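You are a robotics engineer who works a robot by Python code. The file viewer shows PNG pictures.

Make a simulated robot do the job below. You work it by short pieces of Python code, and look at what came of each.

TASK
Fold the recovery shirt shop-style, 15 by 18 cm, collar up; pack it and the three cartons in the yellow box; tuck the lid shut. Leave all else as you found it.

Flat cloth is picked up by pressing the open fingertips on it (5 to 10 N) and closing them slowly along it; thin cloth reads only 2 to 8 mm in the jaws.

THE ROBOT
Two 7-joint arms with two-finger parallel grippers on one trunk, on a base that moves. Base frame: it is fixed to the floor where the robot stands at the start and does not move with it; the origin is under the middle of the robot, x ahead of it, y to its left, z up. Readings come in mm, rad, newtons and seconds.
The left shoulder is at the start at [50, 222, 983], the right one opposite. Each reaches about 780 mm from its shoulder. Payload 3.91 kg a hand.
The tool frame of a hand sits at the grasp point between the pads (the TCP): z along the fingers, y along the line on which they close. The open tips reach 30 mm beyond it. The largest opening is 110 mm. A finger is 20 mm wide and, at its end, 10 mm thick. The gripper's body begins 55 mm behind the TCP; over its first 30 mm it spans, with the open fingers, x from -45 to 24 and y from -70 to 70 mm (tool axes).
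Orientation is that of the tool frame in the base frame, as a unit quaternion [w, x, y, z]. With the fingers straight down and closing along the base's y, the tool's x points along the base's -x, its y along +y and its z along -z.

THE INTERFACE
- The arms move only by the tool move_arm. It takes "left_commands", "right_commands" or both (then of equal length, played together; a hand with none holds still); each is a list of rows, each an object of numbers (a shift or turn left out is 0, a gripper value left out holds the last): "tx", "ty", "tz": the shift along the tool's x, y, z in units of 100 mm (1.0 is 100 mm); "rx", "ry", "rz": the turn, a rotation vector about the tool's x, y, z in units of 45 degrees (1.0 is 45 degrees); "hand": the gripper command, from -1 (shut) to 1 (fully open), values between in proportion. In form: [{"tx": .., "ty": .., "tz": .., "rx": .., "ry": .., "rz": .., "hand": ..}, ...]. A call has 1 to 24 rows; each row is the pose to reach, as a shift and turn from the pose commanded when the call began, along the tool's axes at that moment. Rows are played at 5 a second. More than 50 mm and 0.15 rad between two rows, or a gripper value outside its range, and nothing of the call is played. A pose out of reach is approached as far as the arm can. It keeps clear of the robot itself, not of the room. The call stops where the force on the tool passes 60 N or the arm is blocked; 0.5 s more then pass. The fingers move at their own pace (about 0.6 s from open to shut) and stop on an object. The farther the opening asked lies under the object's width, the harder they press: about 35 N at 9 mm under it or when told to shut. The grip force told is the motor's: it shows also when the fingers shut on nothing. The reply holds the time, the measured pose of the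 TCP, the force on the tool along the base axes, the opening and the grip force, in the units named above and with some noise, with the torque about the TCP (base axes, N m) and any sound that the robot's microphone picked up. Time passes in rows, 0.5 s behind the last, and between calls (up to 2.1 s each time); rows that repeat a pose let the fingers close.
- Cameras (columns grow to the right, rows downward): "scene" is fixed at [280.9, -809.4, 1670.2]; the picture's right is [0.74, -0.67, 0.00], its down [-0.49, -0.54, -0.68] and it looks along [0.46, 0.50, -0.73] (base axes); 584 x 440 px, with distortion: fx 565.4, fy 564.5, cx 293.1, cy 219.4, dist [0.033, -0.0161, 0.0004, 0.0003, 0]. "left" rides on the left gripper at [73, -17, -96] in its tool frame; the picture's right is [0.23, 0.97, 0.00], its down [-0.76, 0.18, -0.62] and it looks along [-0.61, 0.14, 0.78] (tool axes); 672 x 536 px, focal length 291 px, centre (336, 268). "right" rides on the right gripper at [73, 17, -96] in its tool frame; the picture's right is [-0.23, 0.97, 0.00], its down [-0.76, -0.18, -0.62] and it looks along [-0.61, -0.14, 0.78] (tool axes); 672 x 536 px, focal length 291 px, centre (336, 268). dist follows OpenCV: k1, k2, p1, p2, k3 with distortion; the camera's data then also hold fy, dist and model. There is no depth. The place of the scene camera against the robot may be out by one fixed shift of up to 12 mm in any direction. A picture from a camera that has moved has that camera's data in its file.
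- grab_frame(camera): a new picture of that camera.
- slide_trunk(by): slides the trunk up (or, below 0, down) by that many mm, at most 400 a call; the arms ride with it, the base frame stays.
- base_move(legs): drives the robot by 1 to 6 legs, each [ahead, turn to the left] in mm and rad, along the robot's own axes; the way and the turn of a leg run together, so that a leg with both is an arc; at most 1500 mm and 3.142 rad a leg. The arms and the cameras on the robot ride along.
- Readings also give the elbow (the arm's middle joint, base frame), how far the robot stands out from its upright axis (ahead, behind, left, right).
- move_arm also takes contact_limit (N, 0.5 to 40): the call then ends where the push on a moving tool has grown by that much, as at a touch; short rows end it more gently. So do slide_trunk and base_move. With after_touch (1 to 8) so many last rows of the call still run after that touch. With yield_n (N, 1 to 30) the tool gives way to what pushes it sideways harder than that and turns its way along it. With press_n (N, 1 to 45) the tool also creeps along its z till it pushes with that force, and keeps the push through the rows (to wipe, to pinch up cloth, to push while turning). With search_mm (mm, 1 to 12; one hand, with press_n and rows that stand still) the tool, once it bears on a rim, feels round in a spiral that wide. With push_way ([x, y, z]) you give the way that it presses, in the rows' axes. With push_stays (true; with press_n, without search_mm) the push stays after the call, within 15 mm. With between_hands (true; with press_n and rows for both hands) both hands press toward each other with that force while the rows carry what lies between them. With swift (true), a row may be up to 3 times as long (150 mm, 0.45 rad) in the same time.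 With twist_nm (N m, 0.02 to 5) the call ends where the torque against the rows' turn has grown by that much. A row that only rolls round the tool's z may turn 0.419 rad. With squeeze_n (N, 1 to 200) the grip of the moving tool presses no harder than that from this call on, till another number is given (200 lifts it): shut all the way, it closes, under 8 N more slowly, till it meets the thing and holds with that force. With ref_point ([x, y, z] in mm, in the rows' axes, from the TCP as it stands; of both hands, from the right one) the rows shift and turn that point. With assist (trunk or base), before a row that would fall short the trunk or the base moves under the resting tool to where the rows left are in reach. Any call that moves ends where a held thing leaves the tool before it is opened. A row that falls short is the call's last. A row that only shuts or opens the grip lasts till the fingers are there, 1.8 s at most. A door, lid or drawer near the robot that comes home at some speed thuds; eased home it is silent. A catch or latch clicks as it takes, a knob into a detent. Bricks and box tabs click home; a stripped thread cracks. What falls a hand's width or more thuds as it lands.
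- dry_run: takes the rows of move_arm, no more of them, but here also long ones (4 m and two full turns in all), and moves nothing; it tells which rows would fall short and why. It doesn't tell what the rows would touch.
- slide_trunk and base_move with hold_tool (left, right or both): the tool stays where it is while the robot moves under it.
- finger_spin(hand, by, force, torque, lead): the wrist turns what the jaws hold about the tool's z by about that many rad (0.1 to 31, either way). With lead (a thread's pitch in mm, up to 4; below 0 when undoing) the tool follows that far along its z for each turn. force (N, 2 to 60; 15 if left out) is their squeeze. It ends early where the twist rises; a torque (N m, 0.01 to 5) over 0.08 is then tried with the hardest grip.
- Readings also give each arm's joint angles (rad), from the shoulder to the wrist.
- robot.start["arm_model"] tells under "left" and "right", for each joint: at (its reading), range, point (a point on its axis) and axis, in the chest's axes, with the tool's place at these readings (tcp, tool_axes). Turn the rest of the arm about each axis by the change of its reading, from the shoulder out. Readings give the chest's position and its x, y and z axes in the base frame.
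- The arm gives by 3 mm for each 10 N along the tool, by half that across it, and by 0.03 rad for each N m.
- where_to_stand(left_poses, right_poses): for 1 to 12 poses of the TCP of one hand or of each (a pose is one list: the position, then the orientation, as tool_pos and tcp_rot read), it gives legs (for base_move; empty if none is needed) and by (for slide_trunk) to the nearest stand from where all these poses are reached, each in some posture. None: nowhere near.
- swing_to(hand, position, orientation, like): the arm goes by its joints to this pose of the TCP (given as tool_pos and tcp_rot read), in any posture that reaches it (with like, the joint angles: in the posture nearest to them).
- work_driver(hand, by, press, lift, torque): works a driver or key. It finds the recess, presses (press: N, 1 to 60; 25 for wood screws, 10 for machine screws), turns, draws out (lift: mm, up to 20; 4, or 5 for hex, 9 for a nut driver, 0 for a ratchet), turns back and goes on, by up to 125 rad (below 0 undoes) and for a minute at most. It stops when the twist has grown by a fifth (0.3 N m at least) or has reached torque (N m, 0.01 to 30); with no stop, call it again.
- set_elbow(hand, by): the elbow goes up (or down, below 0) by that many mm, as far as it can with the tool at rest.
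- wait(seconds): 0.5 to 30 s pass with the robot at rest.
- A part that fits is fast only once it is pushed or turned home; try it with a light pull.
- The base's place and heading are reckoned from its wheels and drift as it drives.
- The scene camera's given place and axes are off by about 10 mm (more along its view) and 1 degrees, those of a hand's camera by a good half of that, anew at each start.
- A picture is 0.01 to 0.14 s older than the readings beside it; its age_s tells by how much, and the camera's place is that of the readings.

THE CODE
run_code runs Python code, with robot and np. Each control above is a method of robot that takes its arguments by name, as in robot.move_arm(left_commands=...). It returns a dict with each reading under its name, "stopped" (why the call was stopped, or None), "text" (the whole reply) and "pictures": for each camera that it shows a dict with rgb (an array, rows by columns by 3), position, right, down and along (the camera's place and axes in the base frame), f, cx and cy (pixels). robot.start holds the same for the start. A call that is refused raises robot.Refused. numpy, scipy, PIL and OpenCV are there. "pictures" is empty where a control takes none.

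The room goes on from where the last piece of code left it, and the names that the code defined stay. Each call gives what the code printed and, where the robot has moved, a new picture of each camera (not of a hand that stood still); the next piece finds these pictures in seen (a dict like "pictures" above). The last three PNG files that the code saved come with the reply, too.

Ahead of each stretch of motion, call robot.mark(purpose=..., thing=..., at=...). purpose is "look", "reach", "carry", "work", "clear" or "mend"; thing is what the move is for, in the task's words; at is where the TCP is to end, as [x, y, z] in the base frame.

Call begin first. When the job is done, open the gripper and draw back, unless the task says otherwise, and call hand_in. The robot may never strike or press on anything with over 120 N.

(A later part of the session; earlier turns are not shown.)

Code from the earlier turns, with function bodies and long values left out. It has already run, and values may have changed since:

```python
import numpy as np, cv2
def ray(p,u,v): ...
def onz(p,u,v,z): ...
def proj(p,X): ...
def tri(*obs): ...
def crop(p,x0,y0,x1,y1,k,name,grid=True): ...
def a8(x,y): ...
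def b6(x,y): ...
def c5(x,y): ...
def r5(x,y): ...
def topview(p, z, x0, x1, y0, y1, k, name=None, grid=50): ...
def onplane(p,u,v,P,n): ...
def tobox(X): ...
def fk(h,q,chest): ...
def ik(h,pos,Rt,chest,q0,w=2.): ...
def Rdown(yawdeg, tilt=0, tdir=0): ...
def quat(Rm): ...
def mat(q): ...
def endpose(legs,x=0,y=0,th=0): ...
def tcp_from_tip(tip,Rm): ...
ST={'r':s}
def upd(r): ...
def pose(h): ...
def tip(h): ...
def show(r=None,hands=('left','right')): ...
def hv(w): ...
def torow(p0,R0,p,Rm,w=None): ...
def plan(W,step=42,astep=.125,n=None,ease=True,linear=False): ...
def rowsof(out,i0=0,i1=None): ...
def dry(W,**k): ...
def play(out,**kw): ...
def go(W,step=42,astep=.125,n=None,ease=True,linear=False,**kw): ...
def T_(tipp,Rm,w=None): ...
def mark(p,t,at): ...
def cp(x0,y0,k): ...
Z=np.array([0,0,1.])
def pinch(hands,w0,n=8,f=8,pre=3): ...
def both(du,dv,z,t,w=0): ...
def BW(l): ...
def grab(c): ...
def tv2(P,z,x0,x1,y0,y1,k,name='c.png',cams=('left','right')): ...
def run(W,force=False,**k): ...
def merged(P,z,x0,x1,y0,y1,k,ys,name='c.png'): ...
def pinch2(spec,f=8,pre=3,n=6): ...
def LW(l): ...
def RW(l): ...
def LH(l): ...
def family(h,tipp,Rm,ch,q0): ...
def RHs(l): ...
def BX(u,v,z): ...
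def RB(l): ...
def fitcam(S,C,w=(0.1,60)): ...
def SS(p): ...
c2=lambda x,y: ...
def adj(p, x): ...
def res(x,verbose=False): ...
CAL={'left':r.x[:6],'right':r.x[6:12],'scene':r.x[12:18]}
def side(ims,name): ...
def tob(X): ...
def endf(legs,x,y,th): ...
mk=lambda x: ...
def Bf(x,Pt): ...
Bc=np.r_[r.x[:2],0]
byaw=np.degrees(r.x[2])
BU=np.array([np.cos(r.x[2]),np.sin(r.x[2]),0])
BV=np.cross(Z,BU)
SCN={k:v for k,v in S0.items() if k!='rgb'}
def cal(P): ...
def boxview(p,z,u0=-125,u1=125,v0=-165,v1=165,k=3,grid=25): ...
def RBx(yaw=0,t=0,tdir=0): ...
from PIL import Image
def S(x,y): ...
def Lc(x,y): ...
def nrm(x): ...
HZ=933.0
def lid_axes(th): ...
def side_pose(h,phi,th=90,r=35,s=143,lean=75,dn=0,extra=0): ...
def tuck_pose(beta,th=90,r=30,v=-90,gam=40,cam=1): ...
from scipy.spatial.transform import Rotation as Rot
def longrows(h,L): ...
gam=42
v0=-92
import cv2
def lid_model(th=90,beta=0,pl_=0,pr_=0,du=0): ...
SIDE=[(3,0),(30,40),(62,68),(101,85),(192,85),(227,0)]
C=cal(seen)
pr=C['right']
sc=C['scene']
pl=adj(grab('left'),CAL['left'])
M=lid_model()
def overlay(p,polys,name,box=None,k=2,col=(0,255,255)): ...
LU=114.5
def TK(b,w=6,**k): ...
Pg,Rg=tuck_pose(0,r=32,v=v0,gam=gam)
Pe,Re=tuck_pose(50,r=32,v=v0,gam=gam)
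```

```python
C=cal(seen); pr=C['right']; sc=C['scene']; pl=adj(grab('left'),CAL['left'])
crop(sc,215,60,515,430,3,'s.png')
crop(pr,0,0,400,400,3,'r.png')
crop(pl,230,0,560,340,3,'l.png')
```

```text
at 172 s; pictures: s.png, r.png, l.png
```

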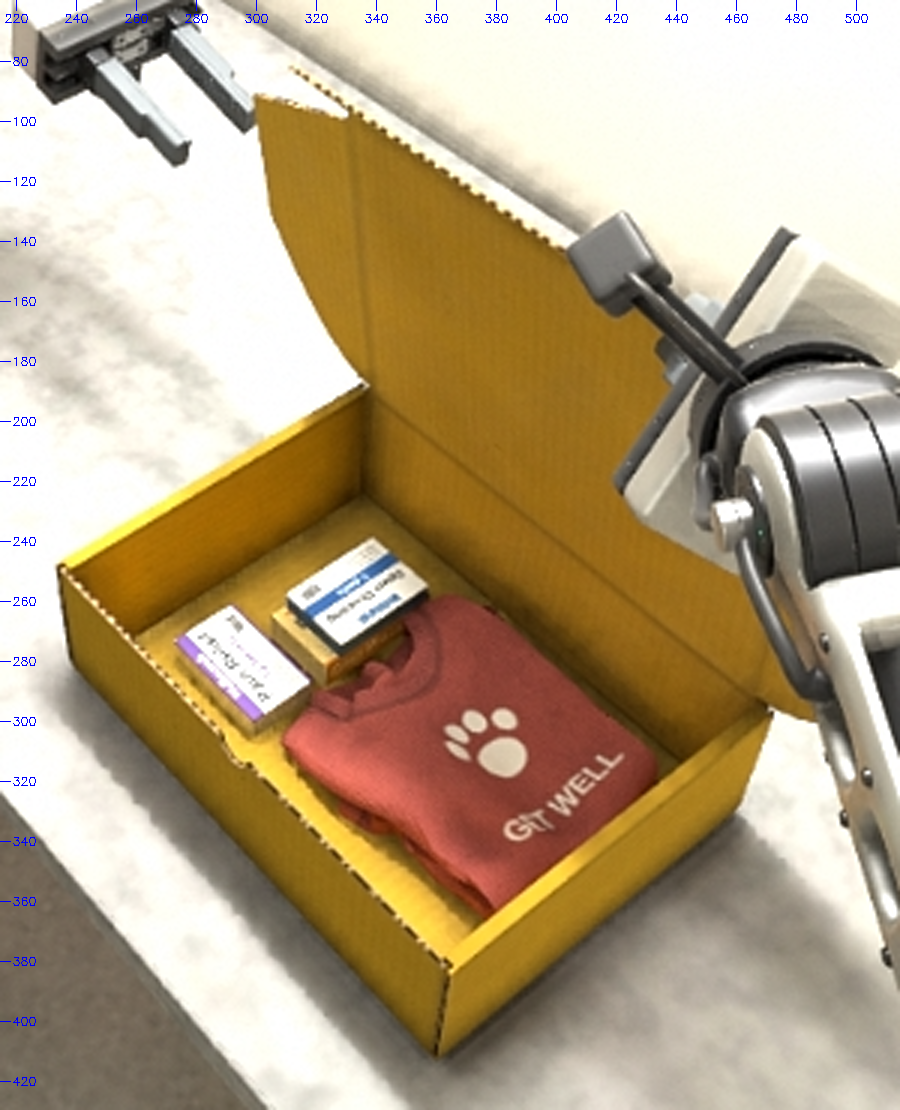

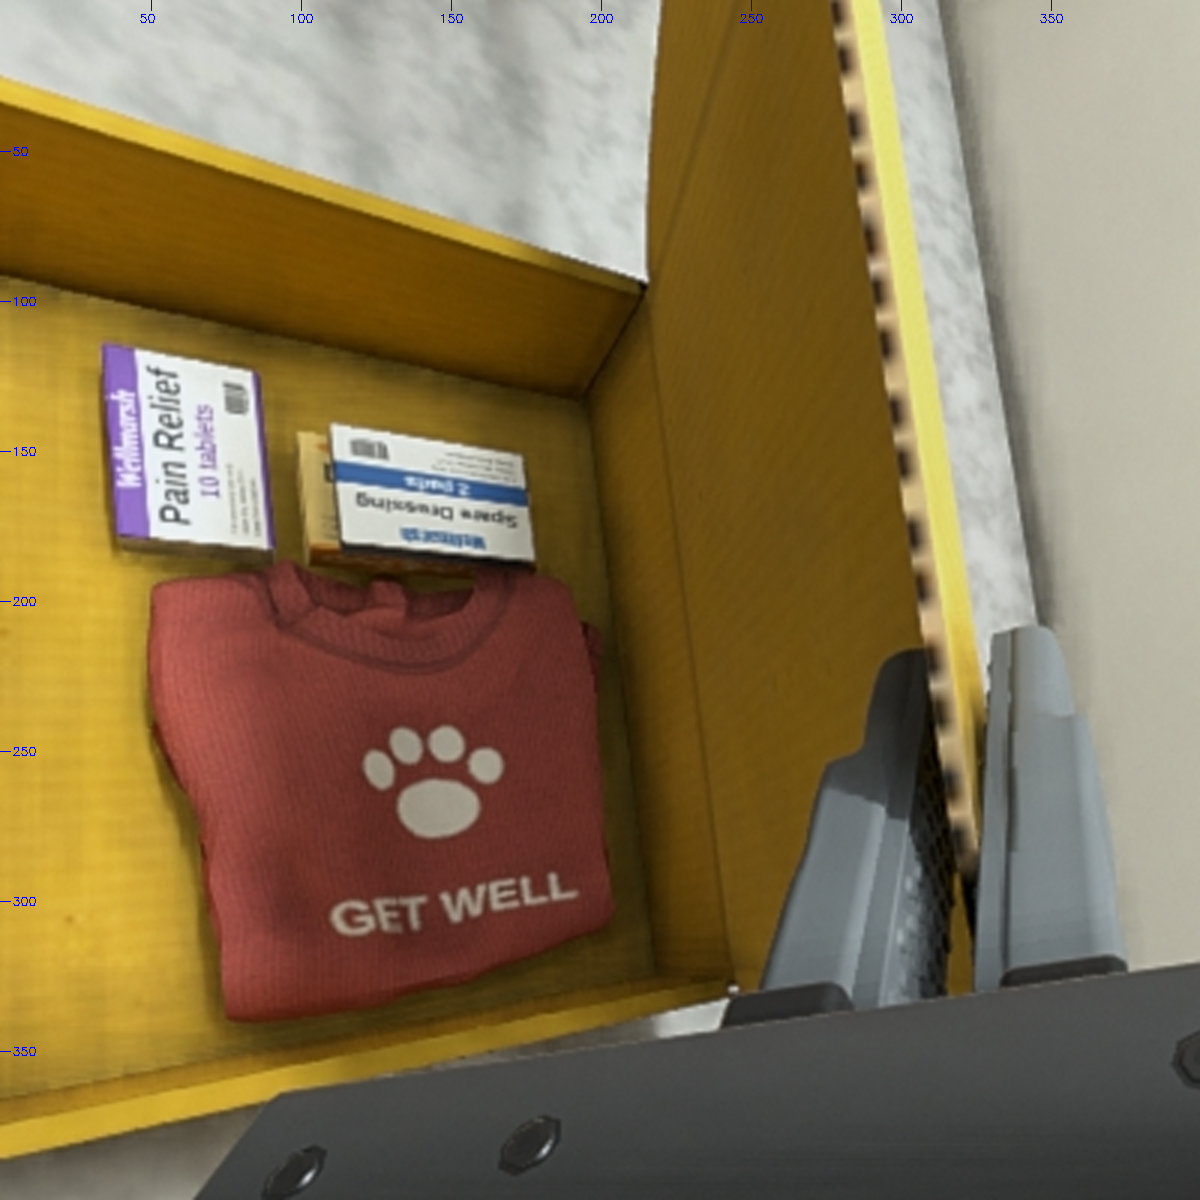

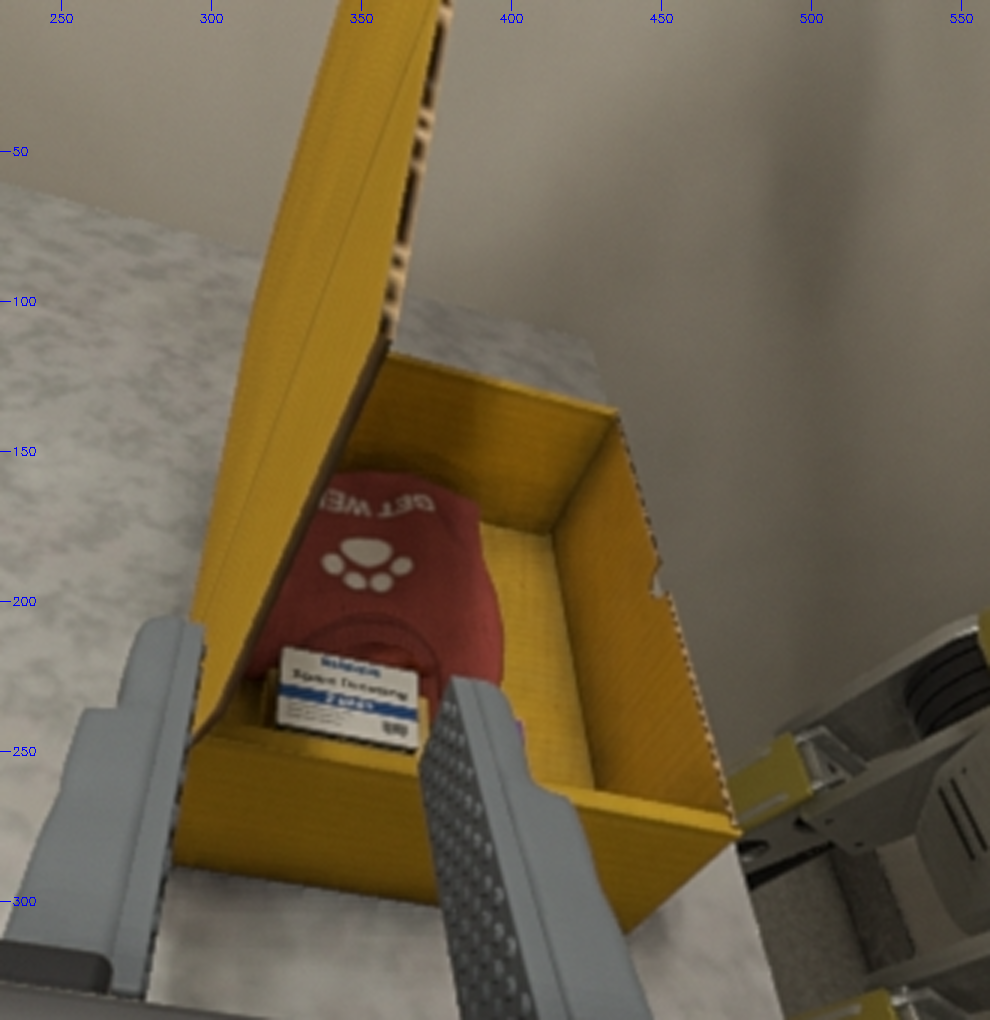

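```python
from scipy.optimize import least_squares
BX0=BX; BU0=BU.copy(); BV0=BV.copy(); Bc0=np.array(BX(0,0,841)); 
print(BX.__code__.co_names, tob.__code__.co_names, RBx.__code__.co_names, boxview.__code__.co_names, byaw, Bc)
def bpt(x,P):
    # x: du,dv,dz,yaw,pitch,roll (deg) in the ORIGINAL box frame
    Rb=Rot.from_euler('zyx',np.radians(x[3:6])).as_matrix()
    q=Rb@np.array([P[0],P[1],P[2]-841.0])+np.array(x[:3])
    return Bc0+BU0*q[0]+BV0*q[1]+Z*q[2]
def lidpt(th,s,v,beta=0,rt=0,sg=0,phi=0,rs=0):
    t=np.radians(th); a=np.array([-np.cos(t),0,np.sin(t)]); m=np.array([-np.sin(t),0,-np.cos(t)]); V=np.array([0,1.,0])
    P=np.array([LU,v,HZ])+a*s
    b=np.radians(beta); P=P+rt*(a*np.cos(b)+m*np.sin(b))
    p=np.radians(phi); P=P+rs*(sg*V*np.cos(p)+m*np.sin(p))
    return P
def px(x0,y0,k): return lambda x,y:(x0+x/k-0.5,y0+y/k-0.5)
S=px(215,60,3); Rr=px(0,0,3); Ll=px(230,0,3)
obs=[(sc,S(61,566),(-115.5,160.5,933)),(sc,S(447,968),(-115.5,-160.5,933)),(sc,S(439,1057),(-115.5,-160.5,841)),(sc,S(773,711),(115.5,-160.5,933)),(sc,S(368,385),(113,149.5,933)),(sc,S(361,495),(113,149.5,843.5)),(sc,S(72,664),(-115.5,160.5,841)),
 (pr,Rr(583,399),(113,149.5,843.5)),(pr,Rr(645,291),(113,149.5,933)),(pr,Rr(733,985),(113,-149.5,933)),
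 (pl,Ll(617,410),(-115.5,-160.5,933)),(pl,Ll(742,835),(-115.5,160.5,933)),(pl,Ll(552,533),(-113,-149.5,843.5))]
lobs=[(sc,S(255,95),lambda x:lidpt(x[6],192,148,sg=1,rs=85)),(sc,S(271,210),lambda x:lidpt(x[6],101,148,sg=1,rs=85)),(sc,S(350,112),lambda x:lidpt(x[6],230,148)),(pl,Ll(387,340),lambda x:lidpt(x[6],98,148,sg=1,rs=85))]
def f(x):
    e=[np.ravel(proj(p,bpt(x,P)))[:2]-np.array(q) for p,q,P in obs]+[np.ravel(proj(p,bpt(x,F(x))))[:2]-np.array(q) for p,q,F in lobs]
    return np.concatenate(e)
r=least_squares(f,[20,0,0,0,0,0,85]); print(np.round(r.x,2)); print(np.round(r.fun.reshape(-1,2),1).tolist())
```

```text
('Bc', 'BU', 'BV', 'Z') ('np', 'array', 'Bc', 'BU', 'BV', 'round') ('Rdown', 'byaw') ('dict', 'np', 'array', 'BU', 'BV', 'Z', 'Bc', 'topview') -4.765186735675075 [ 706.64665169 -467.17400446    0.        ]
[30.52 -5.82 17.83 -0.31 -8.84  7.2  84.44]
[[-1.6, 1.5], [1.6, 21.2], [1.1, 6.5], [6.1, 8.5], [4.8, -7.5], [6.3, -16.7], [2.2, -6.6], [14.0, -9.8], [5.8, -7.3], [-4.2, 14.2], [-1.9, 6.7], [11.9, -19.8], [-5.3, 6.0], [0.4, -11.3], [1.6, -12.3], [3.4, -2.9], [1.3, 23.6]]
at 172 s; pictures: none, as the robot has not moved
```

```python
print(np.round(f(np.array([25,0,0,0,0,0,84.])).reshape(-1,2),1).tolist())
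print(r.status,r.nfev, proj(sc,BX(0,0,900)))
```

```text
[[-2.7, 1.2], [0.4, 3.7], [-1.6, 2.5], [-1.1, 1.9], [-0.6, 4.7], [-0.2, 0.4], [-1.7, 1.0], [-0.6, 1.5], [-2.8, 4.0], [-2.4, -3.2], [0.8, -1.0], [0.8, -1.5], [1.0, 0.3], [0.2, -1.9], [-0.8, 0.6], [1.5, -3.1], [-54.9, 121.7]]
2 7 [[334.25181918 292.61522024]]
at 172 s; pictures: none, as the robot has not moved
```

```python
lobs[3]=(pl,Ll(387,340),lambda x:lidpt(x[6],192,148,sg=1,rs=85))
r=least_squares(f,[20,0,0,0,0,0,85]); print(np.round(r.x,2)); print(np.round(r.fun.reshape(-1,2),1).tolist())
xb=r.x
for P in ((115.5,160.5,841),(115.5,-160.5,841),(-115.5,160.5,841),(-115.5,-160.5,841)): print(P,tob(bpt(xb,P)))
print('crease',tob(bpt(xb,lidpt(xb[6],230,-92))),'tip',tob(tip('right')), 'tool y', np.round([pose('right')[1][:,1]@BU,pose('right')[1][:,1]@BV,pose('right')[1][2,1]],3))
```

```text
[27.83  1.64 -0.27 -0.09  0.34 -0.3  81.68]
[[-1.7, -0.4], [0.9, 0.8], [-1.1, 0.2], [-0.8, 0.1], [0.1, 4.0], [0.4, -0.2], [-0.9, -0.4], [1.0, 1.6], [-0.6, 4.2], [-0.3, -5.2], [-0.2, -1.4], [-1.6, -0.3], [0.2, 0.1], [-2.2, -0.5], [-1.5, 1.0], [-2.0, -1.5], [-0.3, -1.6]]
(115.5, 160.5, 841) [143.6 162.  839.2]
(115.5, -160.5, 841) [ 143.1 -159.   840.9]
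(-115.5, 160.5, 841) [-87.4 162.3 840.6]
(-115.5, -160.5, 841) [ -87.9 -158.7  842.3]
crease [ 110.8  -88.8 1160.3] tip [  86.9  -90.  1184.8] tool y [0.646 0.009 0.763]
at 172 s; pictures: none, as the robot has not moved
```

```python
Rw=RBx(90,35,-90); Pw=BX(-86.3,62,908)
mark('mend','yellow box: steady it by its front wall',Pw-30*Rw[:,2])
W={'left':[T_(BX(60,262,1062),RBx(90,68,-90),40),T_(BX(-40,180,1015),RBx(90,48,-90),38),T_(Pw-55*Rw[:,2],Rw,34),T_(Pw,Rw,26)]}
run(W)
```

```text
rows 10 every row is in reach
t 174.9 stopped None base [293.9, -430.9, -0.067] chest z 1179.5
left tcp [627.3, -379.8, 934.3] tip [ 625.8 -397.   909.8] z [-0.05 -0.57 -0.82] F [0.1, -0.1, -0.3] open 25.6 grip 0.1 elbow [574.0, -3.4, 1178.4] q [1.609, 0.897, -1.967, 2.217, -1.56, 0.679, -0.36]
right tcp [767.6, -582.8, 1198.9] tip [ 786.1 -564.2 1184.3] z [ 0.62  0.62 -0.49] F [-0.2, 0.0, 3.2] open 7.2 grip 5.2 elbow [469.8, -914.4, 1212.4] q [1.758, 1.051, -1.405, 2.016, -1.52, 0.773, -0.86]
>> left joints allow a turn about the tool's z of: [2.618, -3.316]
at 175 s; pictures: scene, left
```

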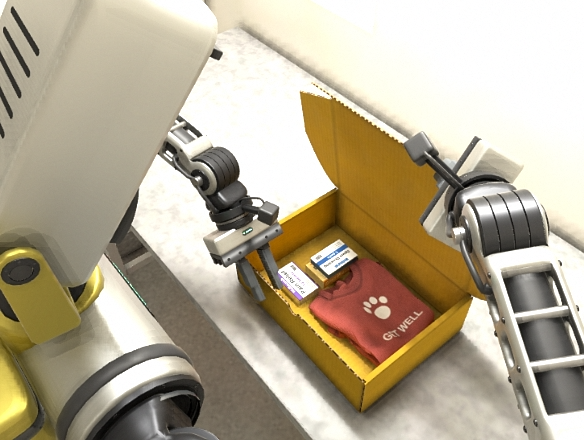

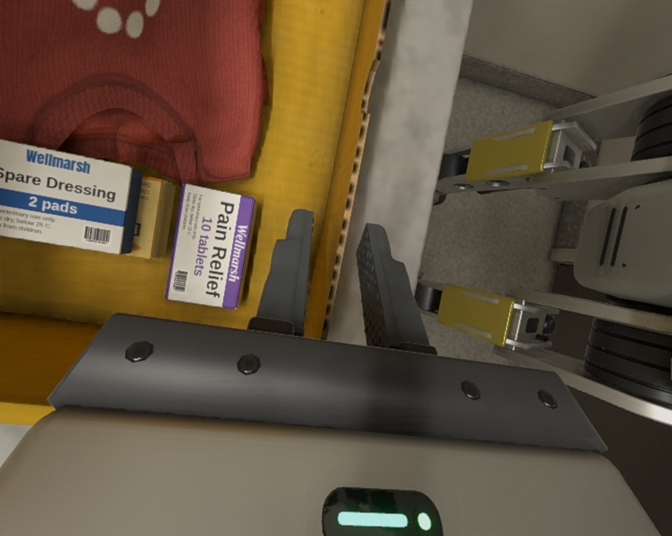

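```python
upd(robot.move_arm(left_commands=[{'hand':-1}],squeeze_n=14)); ST['left_w']=0
show(hands=('left',))
pl0,Rl0=pose('left'); tl0=tip('left')
bs=(58,66,74,82,90)
Pe,Re=tuck_pose(90,r=33,v=v0+1,gam=gam,th=89)
mark('work','tuck flap: bend it on its crease',Pe-30*Re[:,2])
W={'left':[T_(tl0-BU*d-BV*d*0.055,Rl0) for d in (7,15,22,27,28)],'right':[TK(b-1,th=89,r=33,v=v0+1) for b in bs]}
run(W,astep=0.09)
print(ST['r']['right_moment'],ST['r']['left_moment'])
```

```text
t 176.2 stopped None base [293.9, -430.9, -0.067] chest z 1179.5
left tcp [627.2, -379.9, 934.6] tip [ 625.8 -397.1  910.1] z [-0.05 -0.57 -0.82] F [0.8, -0.2, 0.2] open 2.8 grip 32.6 elbow [573.0, -3.4, 1179.4] q [1.609, 0.899, -1.965, 2.22, -1.567, 0.677, -0.358]
>> left joints allow a turn about the tool's z of: [2.618, -3.316]
rows 10 every row is in reach
t 178.5 stopped None base [293.9, -430.9, -0.067] chest z 1180.6
left tcp [599.9, -380.0, 934.5] tip [ 598.8 -397.2  910. ] z [-0.04 -0.57 -0.82] F [2.6, -2.1, -0.4] open 3.0 grip 15.1 elbow [570.6, 3.7, 1178.2] q [1.599, 0.922, -1.983, 2.318, -1.707, 0.672, -0.211]
right tcp [753.3, -583.4, 1161.4] tip [ 777.3 -565.4 1161.7] z [0.8  0.6  0.01] F [-1.1, 1.7, 2.6] open 6.2 grip 1.9 elbow [430.8, -924.5, 1111.7] q [0.981, 1.134, -0.993, 2.288, -2.873, 0.389, -0.461]
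>> left joints allow a turn about the tool's z of: [2.793, -3.142]
>> right joints allow a turn about the tool's z of: [5.061, -2.443]
[-0.06, 0.08, -0.04] [-0.11, -0.26, 0.32]
at 179 s; pictures: scene, right, left
```

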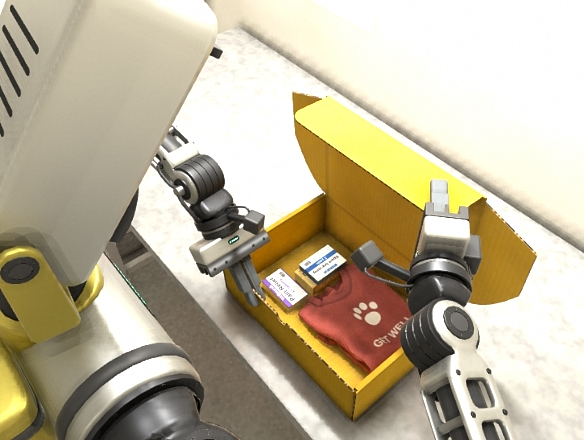

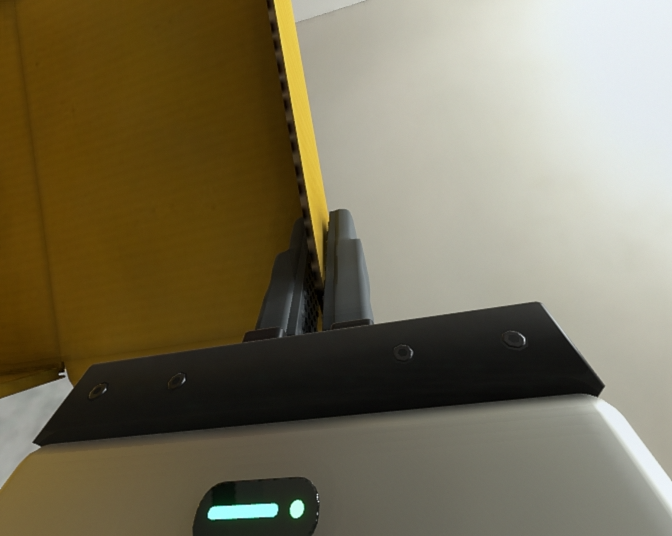

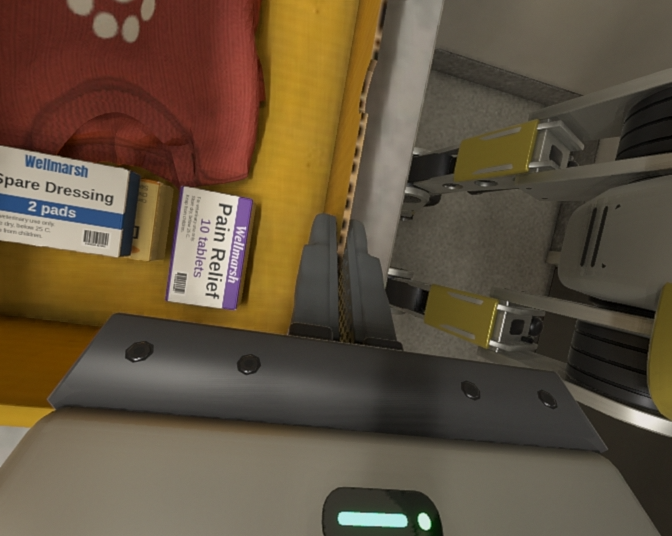

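```python
Pe,Re=tuck_pose(110,r=33,v=v0+1,gam=gam,th=89)
mark('work','tuck flap: bend it past square',Pe-30*Re[:,2])
run({'right':[TK(b,th=89,r=33,v=v0+1) for b in (96,103,110)]},astep=0.09)
print(ST['r']['right_moment'],ST['r']['left_moment'])
ps1=grab('scene'); pr1=adj(grab('right'),CAL['right'])
upd(robot.move_arm(right_commands=[{'hand':hv(86)}])); ST['right_w']=86
show(); print(ST['r']['right_moment'])
```

```text
rows 6 every row is in reach
t 180.1 stopped None base [293.9, -430.9, -0.067] chest z 1180.6
left tcp [599.3, -381.1, 935.0] tip [ 598.1 -398.3  910.4] z [-0.04 -0.57 -0.82] F [0.9, 0.3, -0.2] open 3.3 grip 15.4 elbow [570.6, 3.7, 1178.2] q [1.599, 0.922, -1.983, 2.32, -1.709, 0.672, -0.208]
right tcp [757.7, -582.8, 1144.1] tip [ 780.1 -564.5 1151.9] z [0.75 0.61 0.26] F [-0.7, 0.3, 0.2] open 7.0 grip 4.2 elbow [407.7, -875.5, 1003.8] q [0.412, 0.853, -0.517, 2.189, -2.876, 0.131, -1.089]
>> right joints allow a turn about the tool's z of: [4.538, -1.745]
[-0.07, 0.24, -0.03] [-0.15, -0.23, 0.38]
t 181.0 stopped None base [293.9, -430.9, -0.067] chest z 1180.6
left tcp [599.1, -381.0, 934.8] tip [ 597.9 -398.2  910.3] z [-0.04 -0.57 -0.82] F [0.4, 0.5, -0.6] open 3.2 grip 15.1 elbow [570.6, 3.7, 1178.2] q [1.599, 0.922, -1.983, 2.32, -1.709, 0.672, -0.209]
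right tcp [757.5, -583.6, 1144.6] tip [ 779.9 -565.3 1152.6] z [0.75 0.61 0.27] F [0.5, -0.2, 1.6] open 86.1 grip 0.3 elbow [407.7, -875.5, 1003.8] q [0.417, 0.853, -0.52, 2.183, -2.873, 0.127, -1.094]
>> right joints allow a turn about the tool's z of: [4.538, -1.745]
[0.02, -0.01, 0.02]
at 181 s; pictures: scene, right
```

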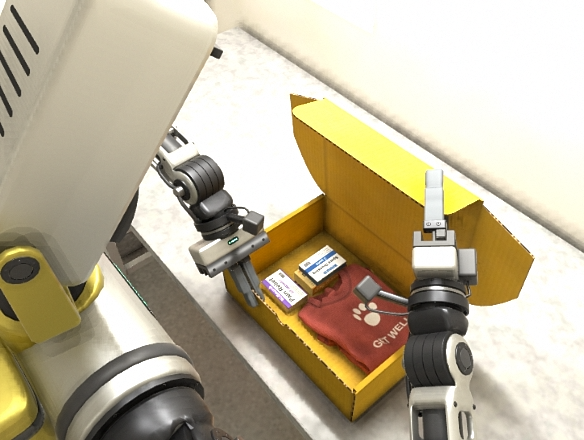

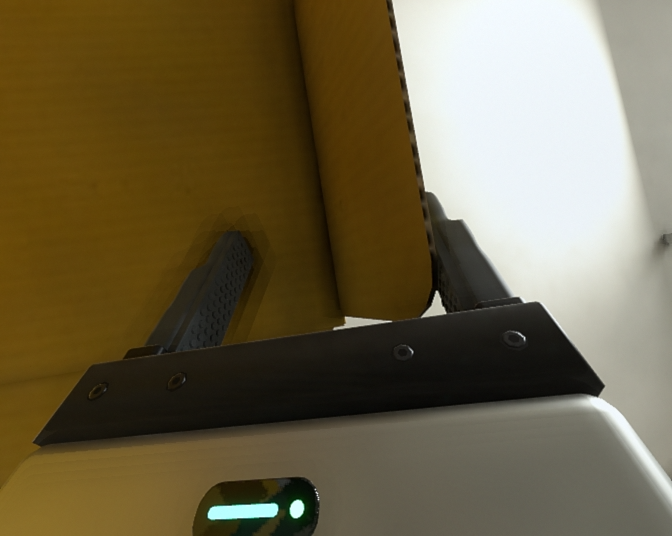

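```python
C=cal(seen); pr=C['right']; sc=C['scene']
crop(sc,270,70,550,330,4,'s.png')
crop(dict(SCN,rgb=ps1['rgb']),270,70,550,330,4,'s1.png')
crop(pr,180,0,520,350,3,'r.png')
```

```text
at 181 s; pictures: s.png, s1.png, r.png
```

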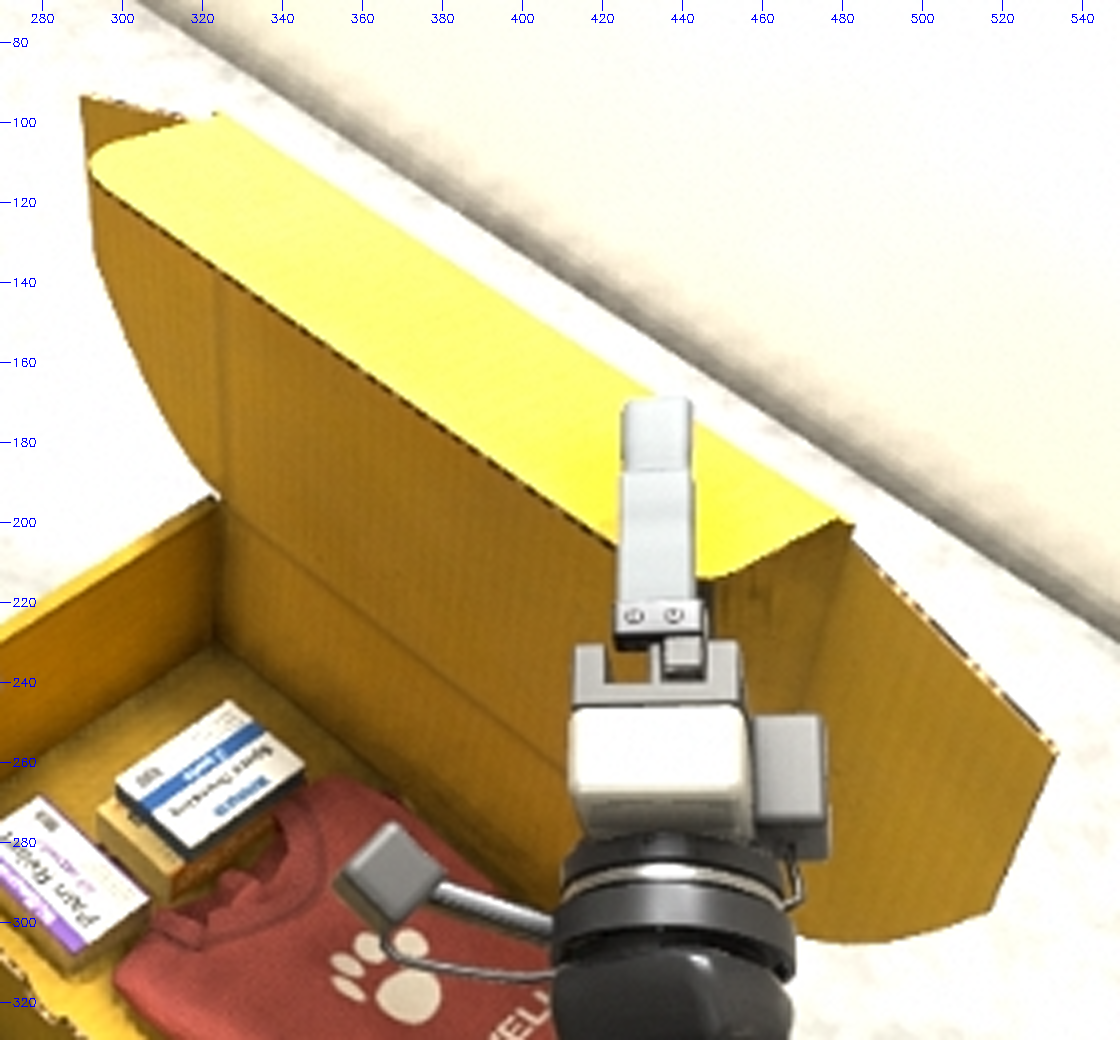

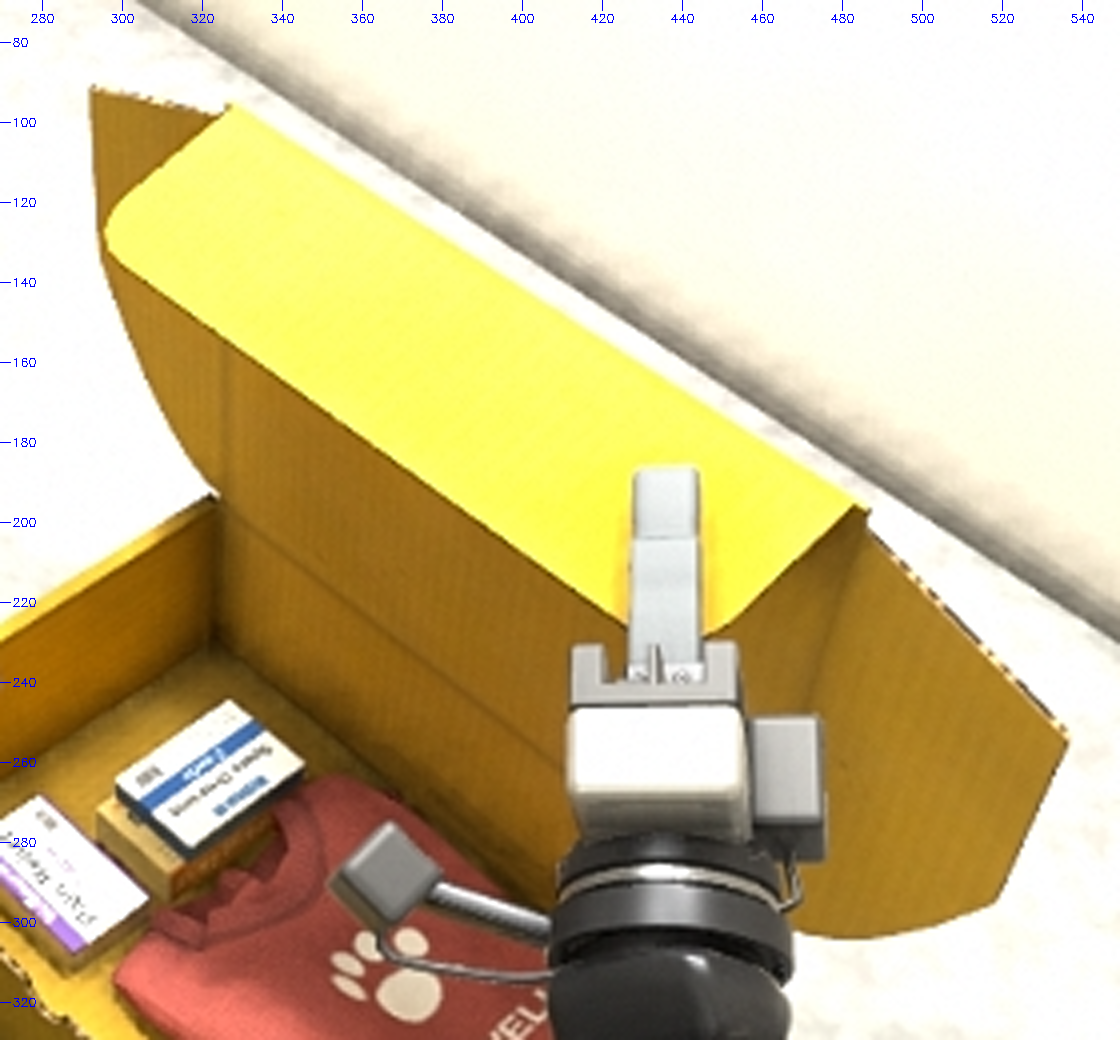

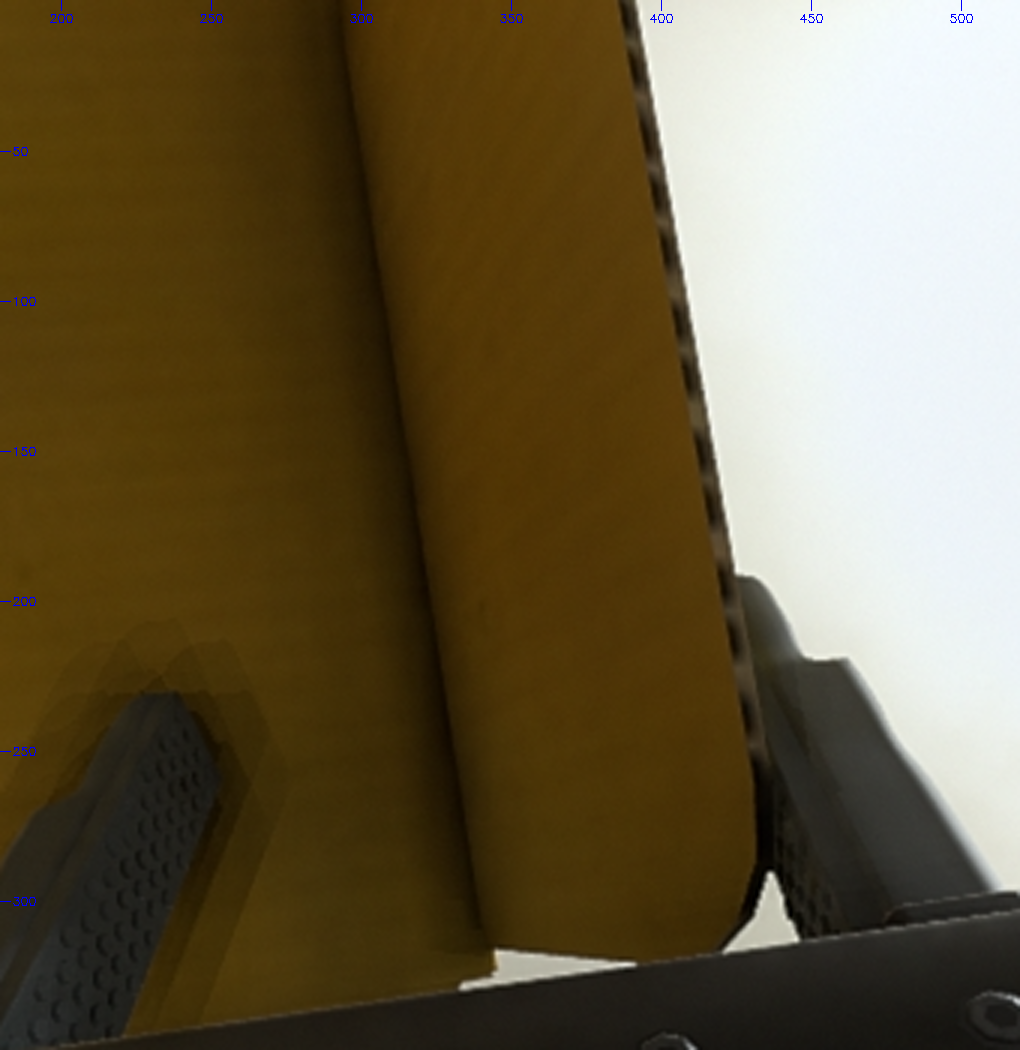

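```python
def pj(p,X): return np.ravel(proj(p,X))[:2]
def linedist(p,A,B,q):
    a=pj(p,A); b=pj(p,B); d=(b-a)/np.linalg.norm(b-a); e=np.array(q)-a
    return d[0]*e[1]-d[1]*e[0]
S=px(270,70,4); Rr=px(180,0,3)
def fit_lid(pts,tk,extra=()):
    def g(y):
        x=[y[0],y[1],0,y[2],0,0]; th,be=y[3],y[4]
        e=[]
        for q,F in pts: e+=list(pj(sc,bpt(x,F(th)))-np.array(S(*q)))
        for q in tk: e.append(linedist(sc,bpt(x,lidpt(th,230,110,be,78)),bpt(x,lidpt(th,230,-110,be,78)),S(*q)))
        for p,q,rt in extra: e.append(0.5*linedist(p,bpt(x,lidpt(th,230,0,be,rt)),bpt(x,lidpt(th,230,-110,be,rt)),q))
        return np.array(e)
    r=least_squares(g,[0,0,0,88,80]); print(np.round(r.x,1),np.round(r.fun,1)); return r.x
FL=lambda th:lidpt(th,192,148,sg=1,rs=85); FR=lambda th:lidpt(th,192,-148,sg=-1,rs=85); FR2=lambda th:lidpt(th,101,-148,sg=-1,rs=85)
common=[((213,640),lambda th:(113,149.5,843.5))]
full=px(0,0,1)
fit_lid([((80,96),FL),((1058,752),FR),((990,909),FR2),((855,525),lambda th:lidpt(th,230,-148)),((215,113),lambda th:lidpt(th,230,148))]+common,[(130,208),(600,538)],[(pr,Rr(627,0),78),(pr,Rr(745,680),78),(pr,Rr(345,0),0),(pr,Rr(478,900),0)])
fit_lid([((90,88),FL),((1069,742),FR),((996,902),FR2),((870,511),lambda th:lidpt(th,230,-148)),((228,103),lambda th:lidpt(th,230,148))]+common,[(160,291),(600,605)])
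P,Rm=pose('right'); print('lower finger tip',tob(tip('right')-Rm[:,1]*43*np.sign(Rm[2,1])),tob(tip('right')-Rm[:,1]*53*np.sign(Rm[2,1])), 'upper', tob(tip('right')+Rm[:,1]*43*np.sign(Rm[2,1])))
```

```text
[ 4.5  0.6  1.5 86.  76.7] [-0.2 -0.9  1.  -0.7  0.6  0.1 -0.1 -1.6  0.1 -1.3  1.4  0.3 -0.4 -0.1
 -0.2  0.4  3.6  5.9]
[  3.2   0.5   1.5  87.9 107.1] [-0.5 -0.1  0.7 -0.4  0.   1.  -0.7 -0.6 -0.3 -0.5  0.9  0.6  0.2 -0.2]
lower finger tip [  96.6  -91.8 1112.5] [ 100.2  -91.8 1103.1] upper [  65.7  -91.6 1192.7]
at 181 s; pictures: none, as the robot has not moved
```

```python
def SP(h,phi,th=87,back=0,s=150,r=45,lean=45,dn=0):
    P,Rm=side_pose(h,phi,th=th,r=r,s=s,lean=lean,dn=dn); return P-back*Rm[:,2],Rm
pR,RR=pose('right'); tR=tip('right'); pL,RL=pose('left'); tL=tip('left')
def tp(b,back,**k):
    P,Rm=tuck_pose(b,r=33,v=v0+1,gam=gam,th=88,**k); return P-back*Rm[:,2],Rm
Lq=[(tL-45*RL[:,2],RL),(BX(-85,150,1000),RBx(90,38,-90)),(BX(-10,225,1080),RBx(90,42,-90)),(BX(70,255,1130),RBx(90,45,-90)),SP('left',0,back=80)]
Rq=[(tR-70*RR[:,2],RR),(BX(20,-185,1150),tp(80,0)[1]),(BX(35,-235,1150),tp(45,0)[1]),(BX(80,-260,1145),tp(15,0)[1]),SP('right',0,back=80)]
for ph in (0,20,40,60,78,93):
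    Lq.append(SP('left',ph)); Rq.append(SP('right',ph))
for th in (78,68,58,50,42):
    Lq.append(SP('left',93,th)); Rq.append(SP('right',93,th))
Lq.append(SP('left',93,42,back=70)); Rq.append(SP('right',93,42,back=70))
print(robot.dry_run(left_commands=longrows('left',Lq),right_commands=longrows('right',Rq))['text'])
print(len(Lq),[tob(P).tolist() for P,_ in Lq])
```

```text
left hand would fall short: row 13, 14, 15, 16, 17 (row 13: joint 4 at its end (1 is at the shoulder); short by 13.0 mm and 0.07 rad; the last pose is in reach with the trunk moved by -400.0 mm; with assist the robot looks for a place from which the rows are in reach)
right hand would fall short: row 13, 14, 15, 16, 17 (row 13: joint 4 at its end (1 is at the shoulder); short by 22.0 mm and 0.14 rad; the last pose is in reach with the trunk moved by -400.0 mm; with assist the robot looks for a place from which the rows are in reach)
17 [[-114.5, 85.6, 947.1], [-85.0, 150.0, 1000.0], [-10.0, 225.0, 1080.0], [70.0, 255.0, 1130.0], [103.7, 249.6, 1139.3], [106.6, 193.0, 1082.8], [91.3, 190.3, 1082.0], [77.8, 182.5, 1081.3], [67.7, 170.5, 1080.8], [62.7, 157.4, 1080.5], [61.8, 145.6, 1080.4], [39.4, 145.6, 1070.4], [16.6, 145.6, 1055.2], [-3.1, 145.6, 1036.4], [-16.3, 145.6, 1019.0], [-27.0, 145.6, 1000.0], [-96.9, 143.1, 996.4]]
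at 181 s; pictures: scene
```

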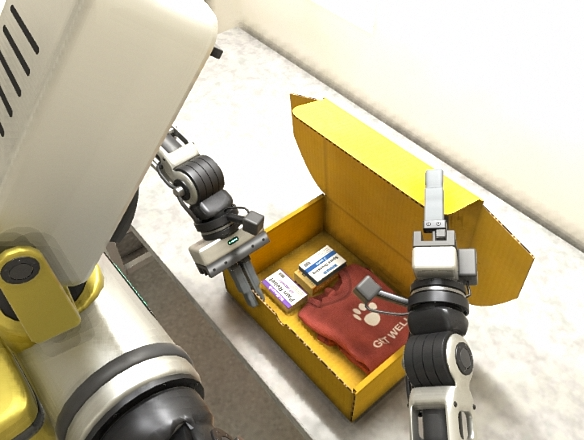

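```python
mark('clear','yellow box wall and tuck flap',tR-105*RR[:,2])
upd(robot.move_arm(left_commands=[{'hand':hv(24)}])); ST['left_w']=24
W={'left':[T_(tL-40*RL[:,2],RL,26),T_(BX(-100,125,985),RBx(90,37,-90),32)],
   'right':[T_(tR-38*RR[:,2],RR,90),T_(BX(25,-160,1140),tp(98,0)[1],80)]}
run(W)
mark('reach','side flaps of the lid',SP('right',0,back=110)[0])
upd(robot.base_move(legs=[[-65,0]])); show()
```

```text
rows 4 every row is in reach
t 183.1 stopped None base [293.9, -430.9, -0.067] chest z 1179.7
left tcp [618.1, -313.9, 1006.7] tip [ 616.5 -332.   982.8] z [-0.05 -0.6  -0.8 ] F [0.3, -0.5, -0.9] open 31.8 grip 0.1 elbow [493.8, 54.6, 1191.6] q [1.751, 1.227, -1.855, 2.318, -1.223, 0.892, -0.663]
right tcp [695.8, -646.7, 1134.1] tip [ 719.3 -628.5 1138. ] z [0.78 0.61 0.13] F [0.1, 0.1, -0.1] open 79.8 grip 0.0 elbow [315.2, -927.3, 1062.2] q [-0.108, 1.182, -0.028, 2.381, -2.454, 0.058, -1.182]
>> left joints allow a turn about the tool's z of: [2.269, -3.84]
>> right joints allow a turn about the tool's z of: [5.236, -2.094]
t 184.3 stopped None base [230.0, -427.9, -0.068] chest z 1179.3
left tcp [554.9, -309.2, 1005.8] tip [ 553.3 -327.3  981.9] z [-0.05 -0.6  -0.8 ] F [-0.9, -0.2, 1.1] open 31.8 grip 0.1 elbow [431.1, 59.5, 1195.9] q [1.751, 1.227, -1.855, 2.32, -1.223, 0.892, -0.661]
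right tcp [631.2, -642.4, 1134.6] tip [ 654.7 -624.2 1138.6] z [0.78 0.61 0.13] F [-0.4, 0.3, -0.2] open 79.8 grip 0.0 elbow [250.5, -923.3, 1062.9] q [-0.106, 1.18, -0.028, 2.381, -2.456, 0.058, -1.182]
at 184 s; pictures: scene, right, left
```

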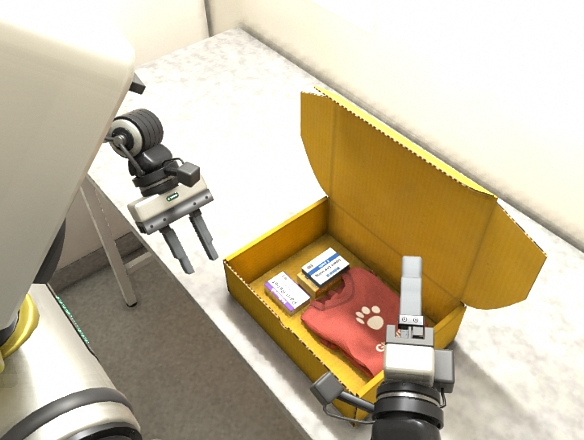

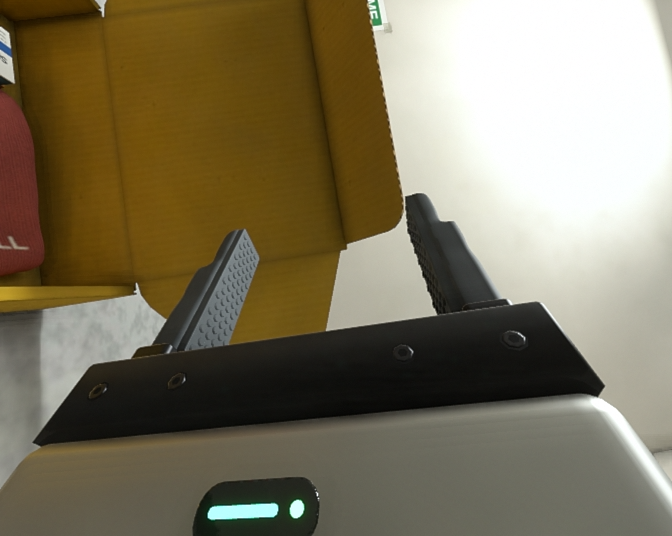

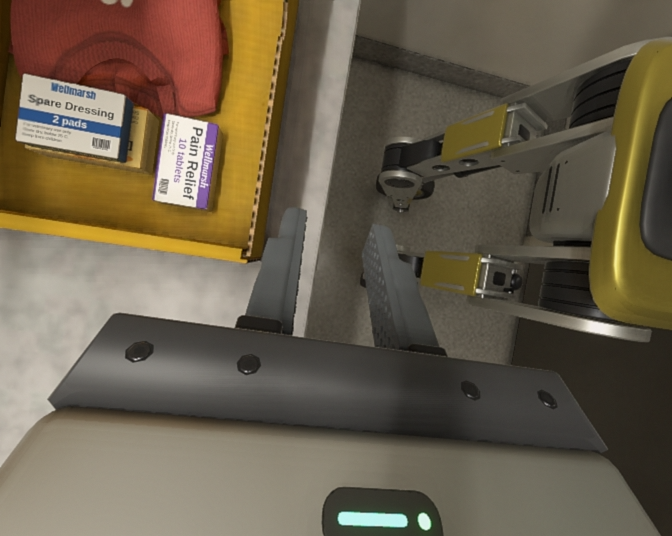

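```python
C=cal(seen); pr=C['right']; sc=C['scene']; pl=C['left']
crop(sc,210,70,560,430,3,'s.png')
crop(pr,0,0,440,350,3,'r.png')
crop(pl,0,0,400,300,3,'l.png')
```

```text
at 184 s; pictures: s.png, r.png, l.png
```

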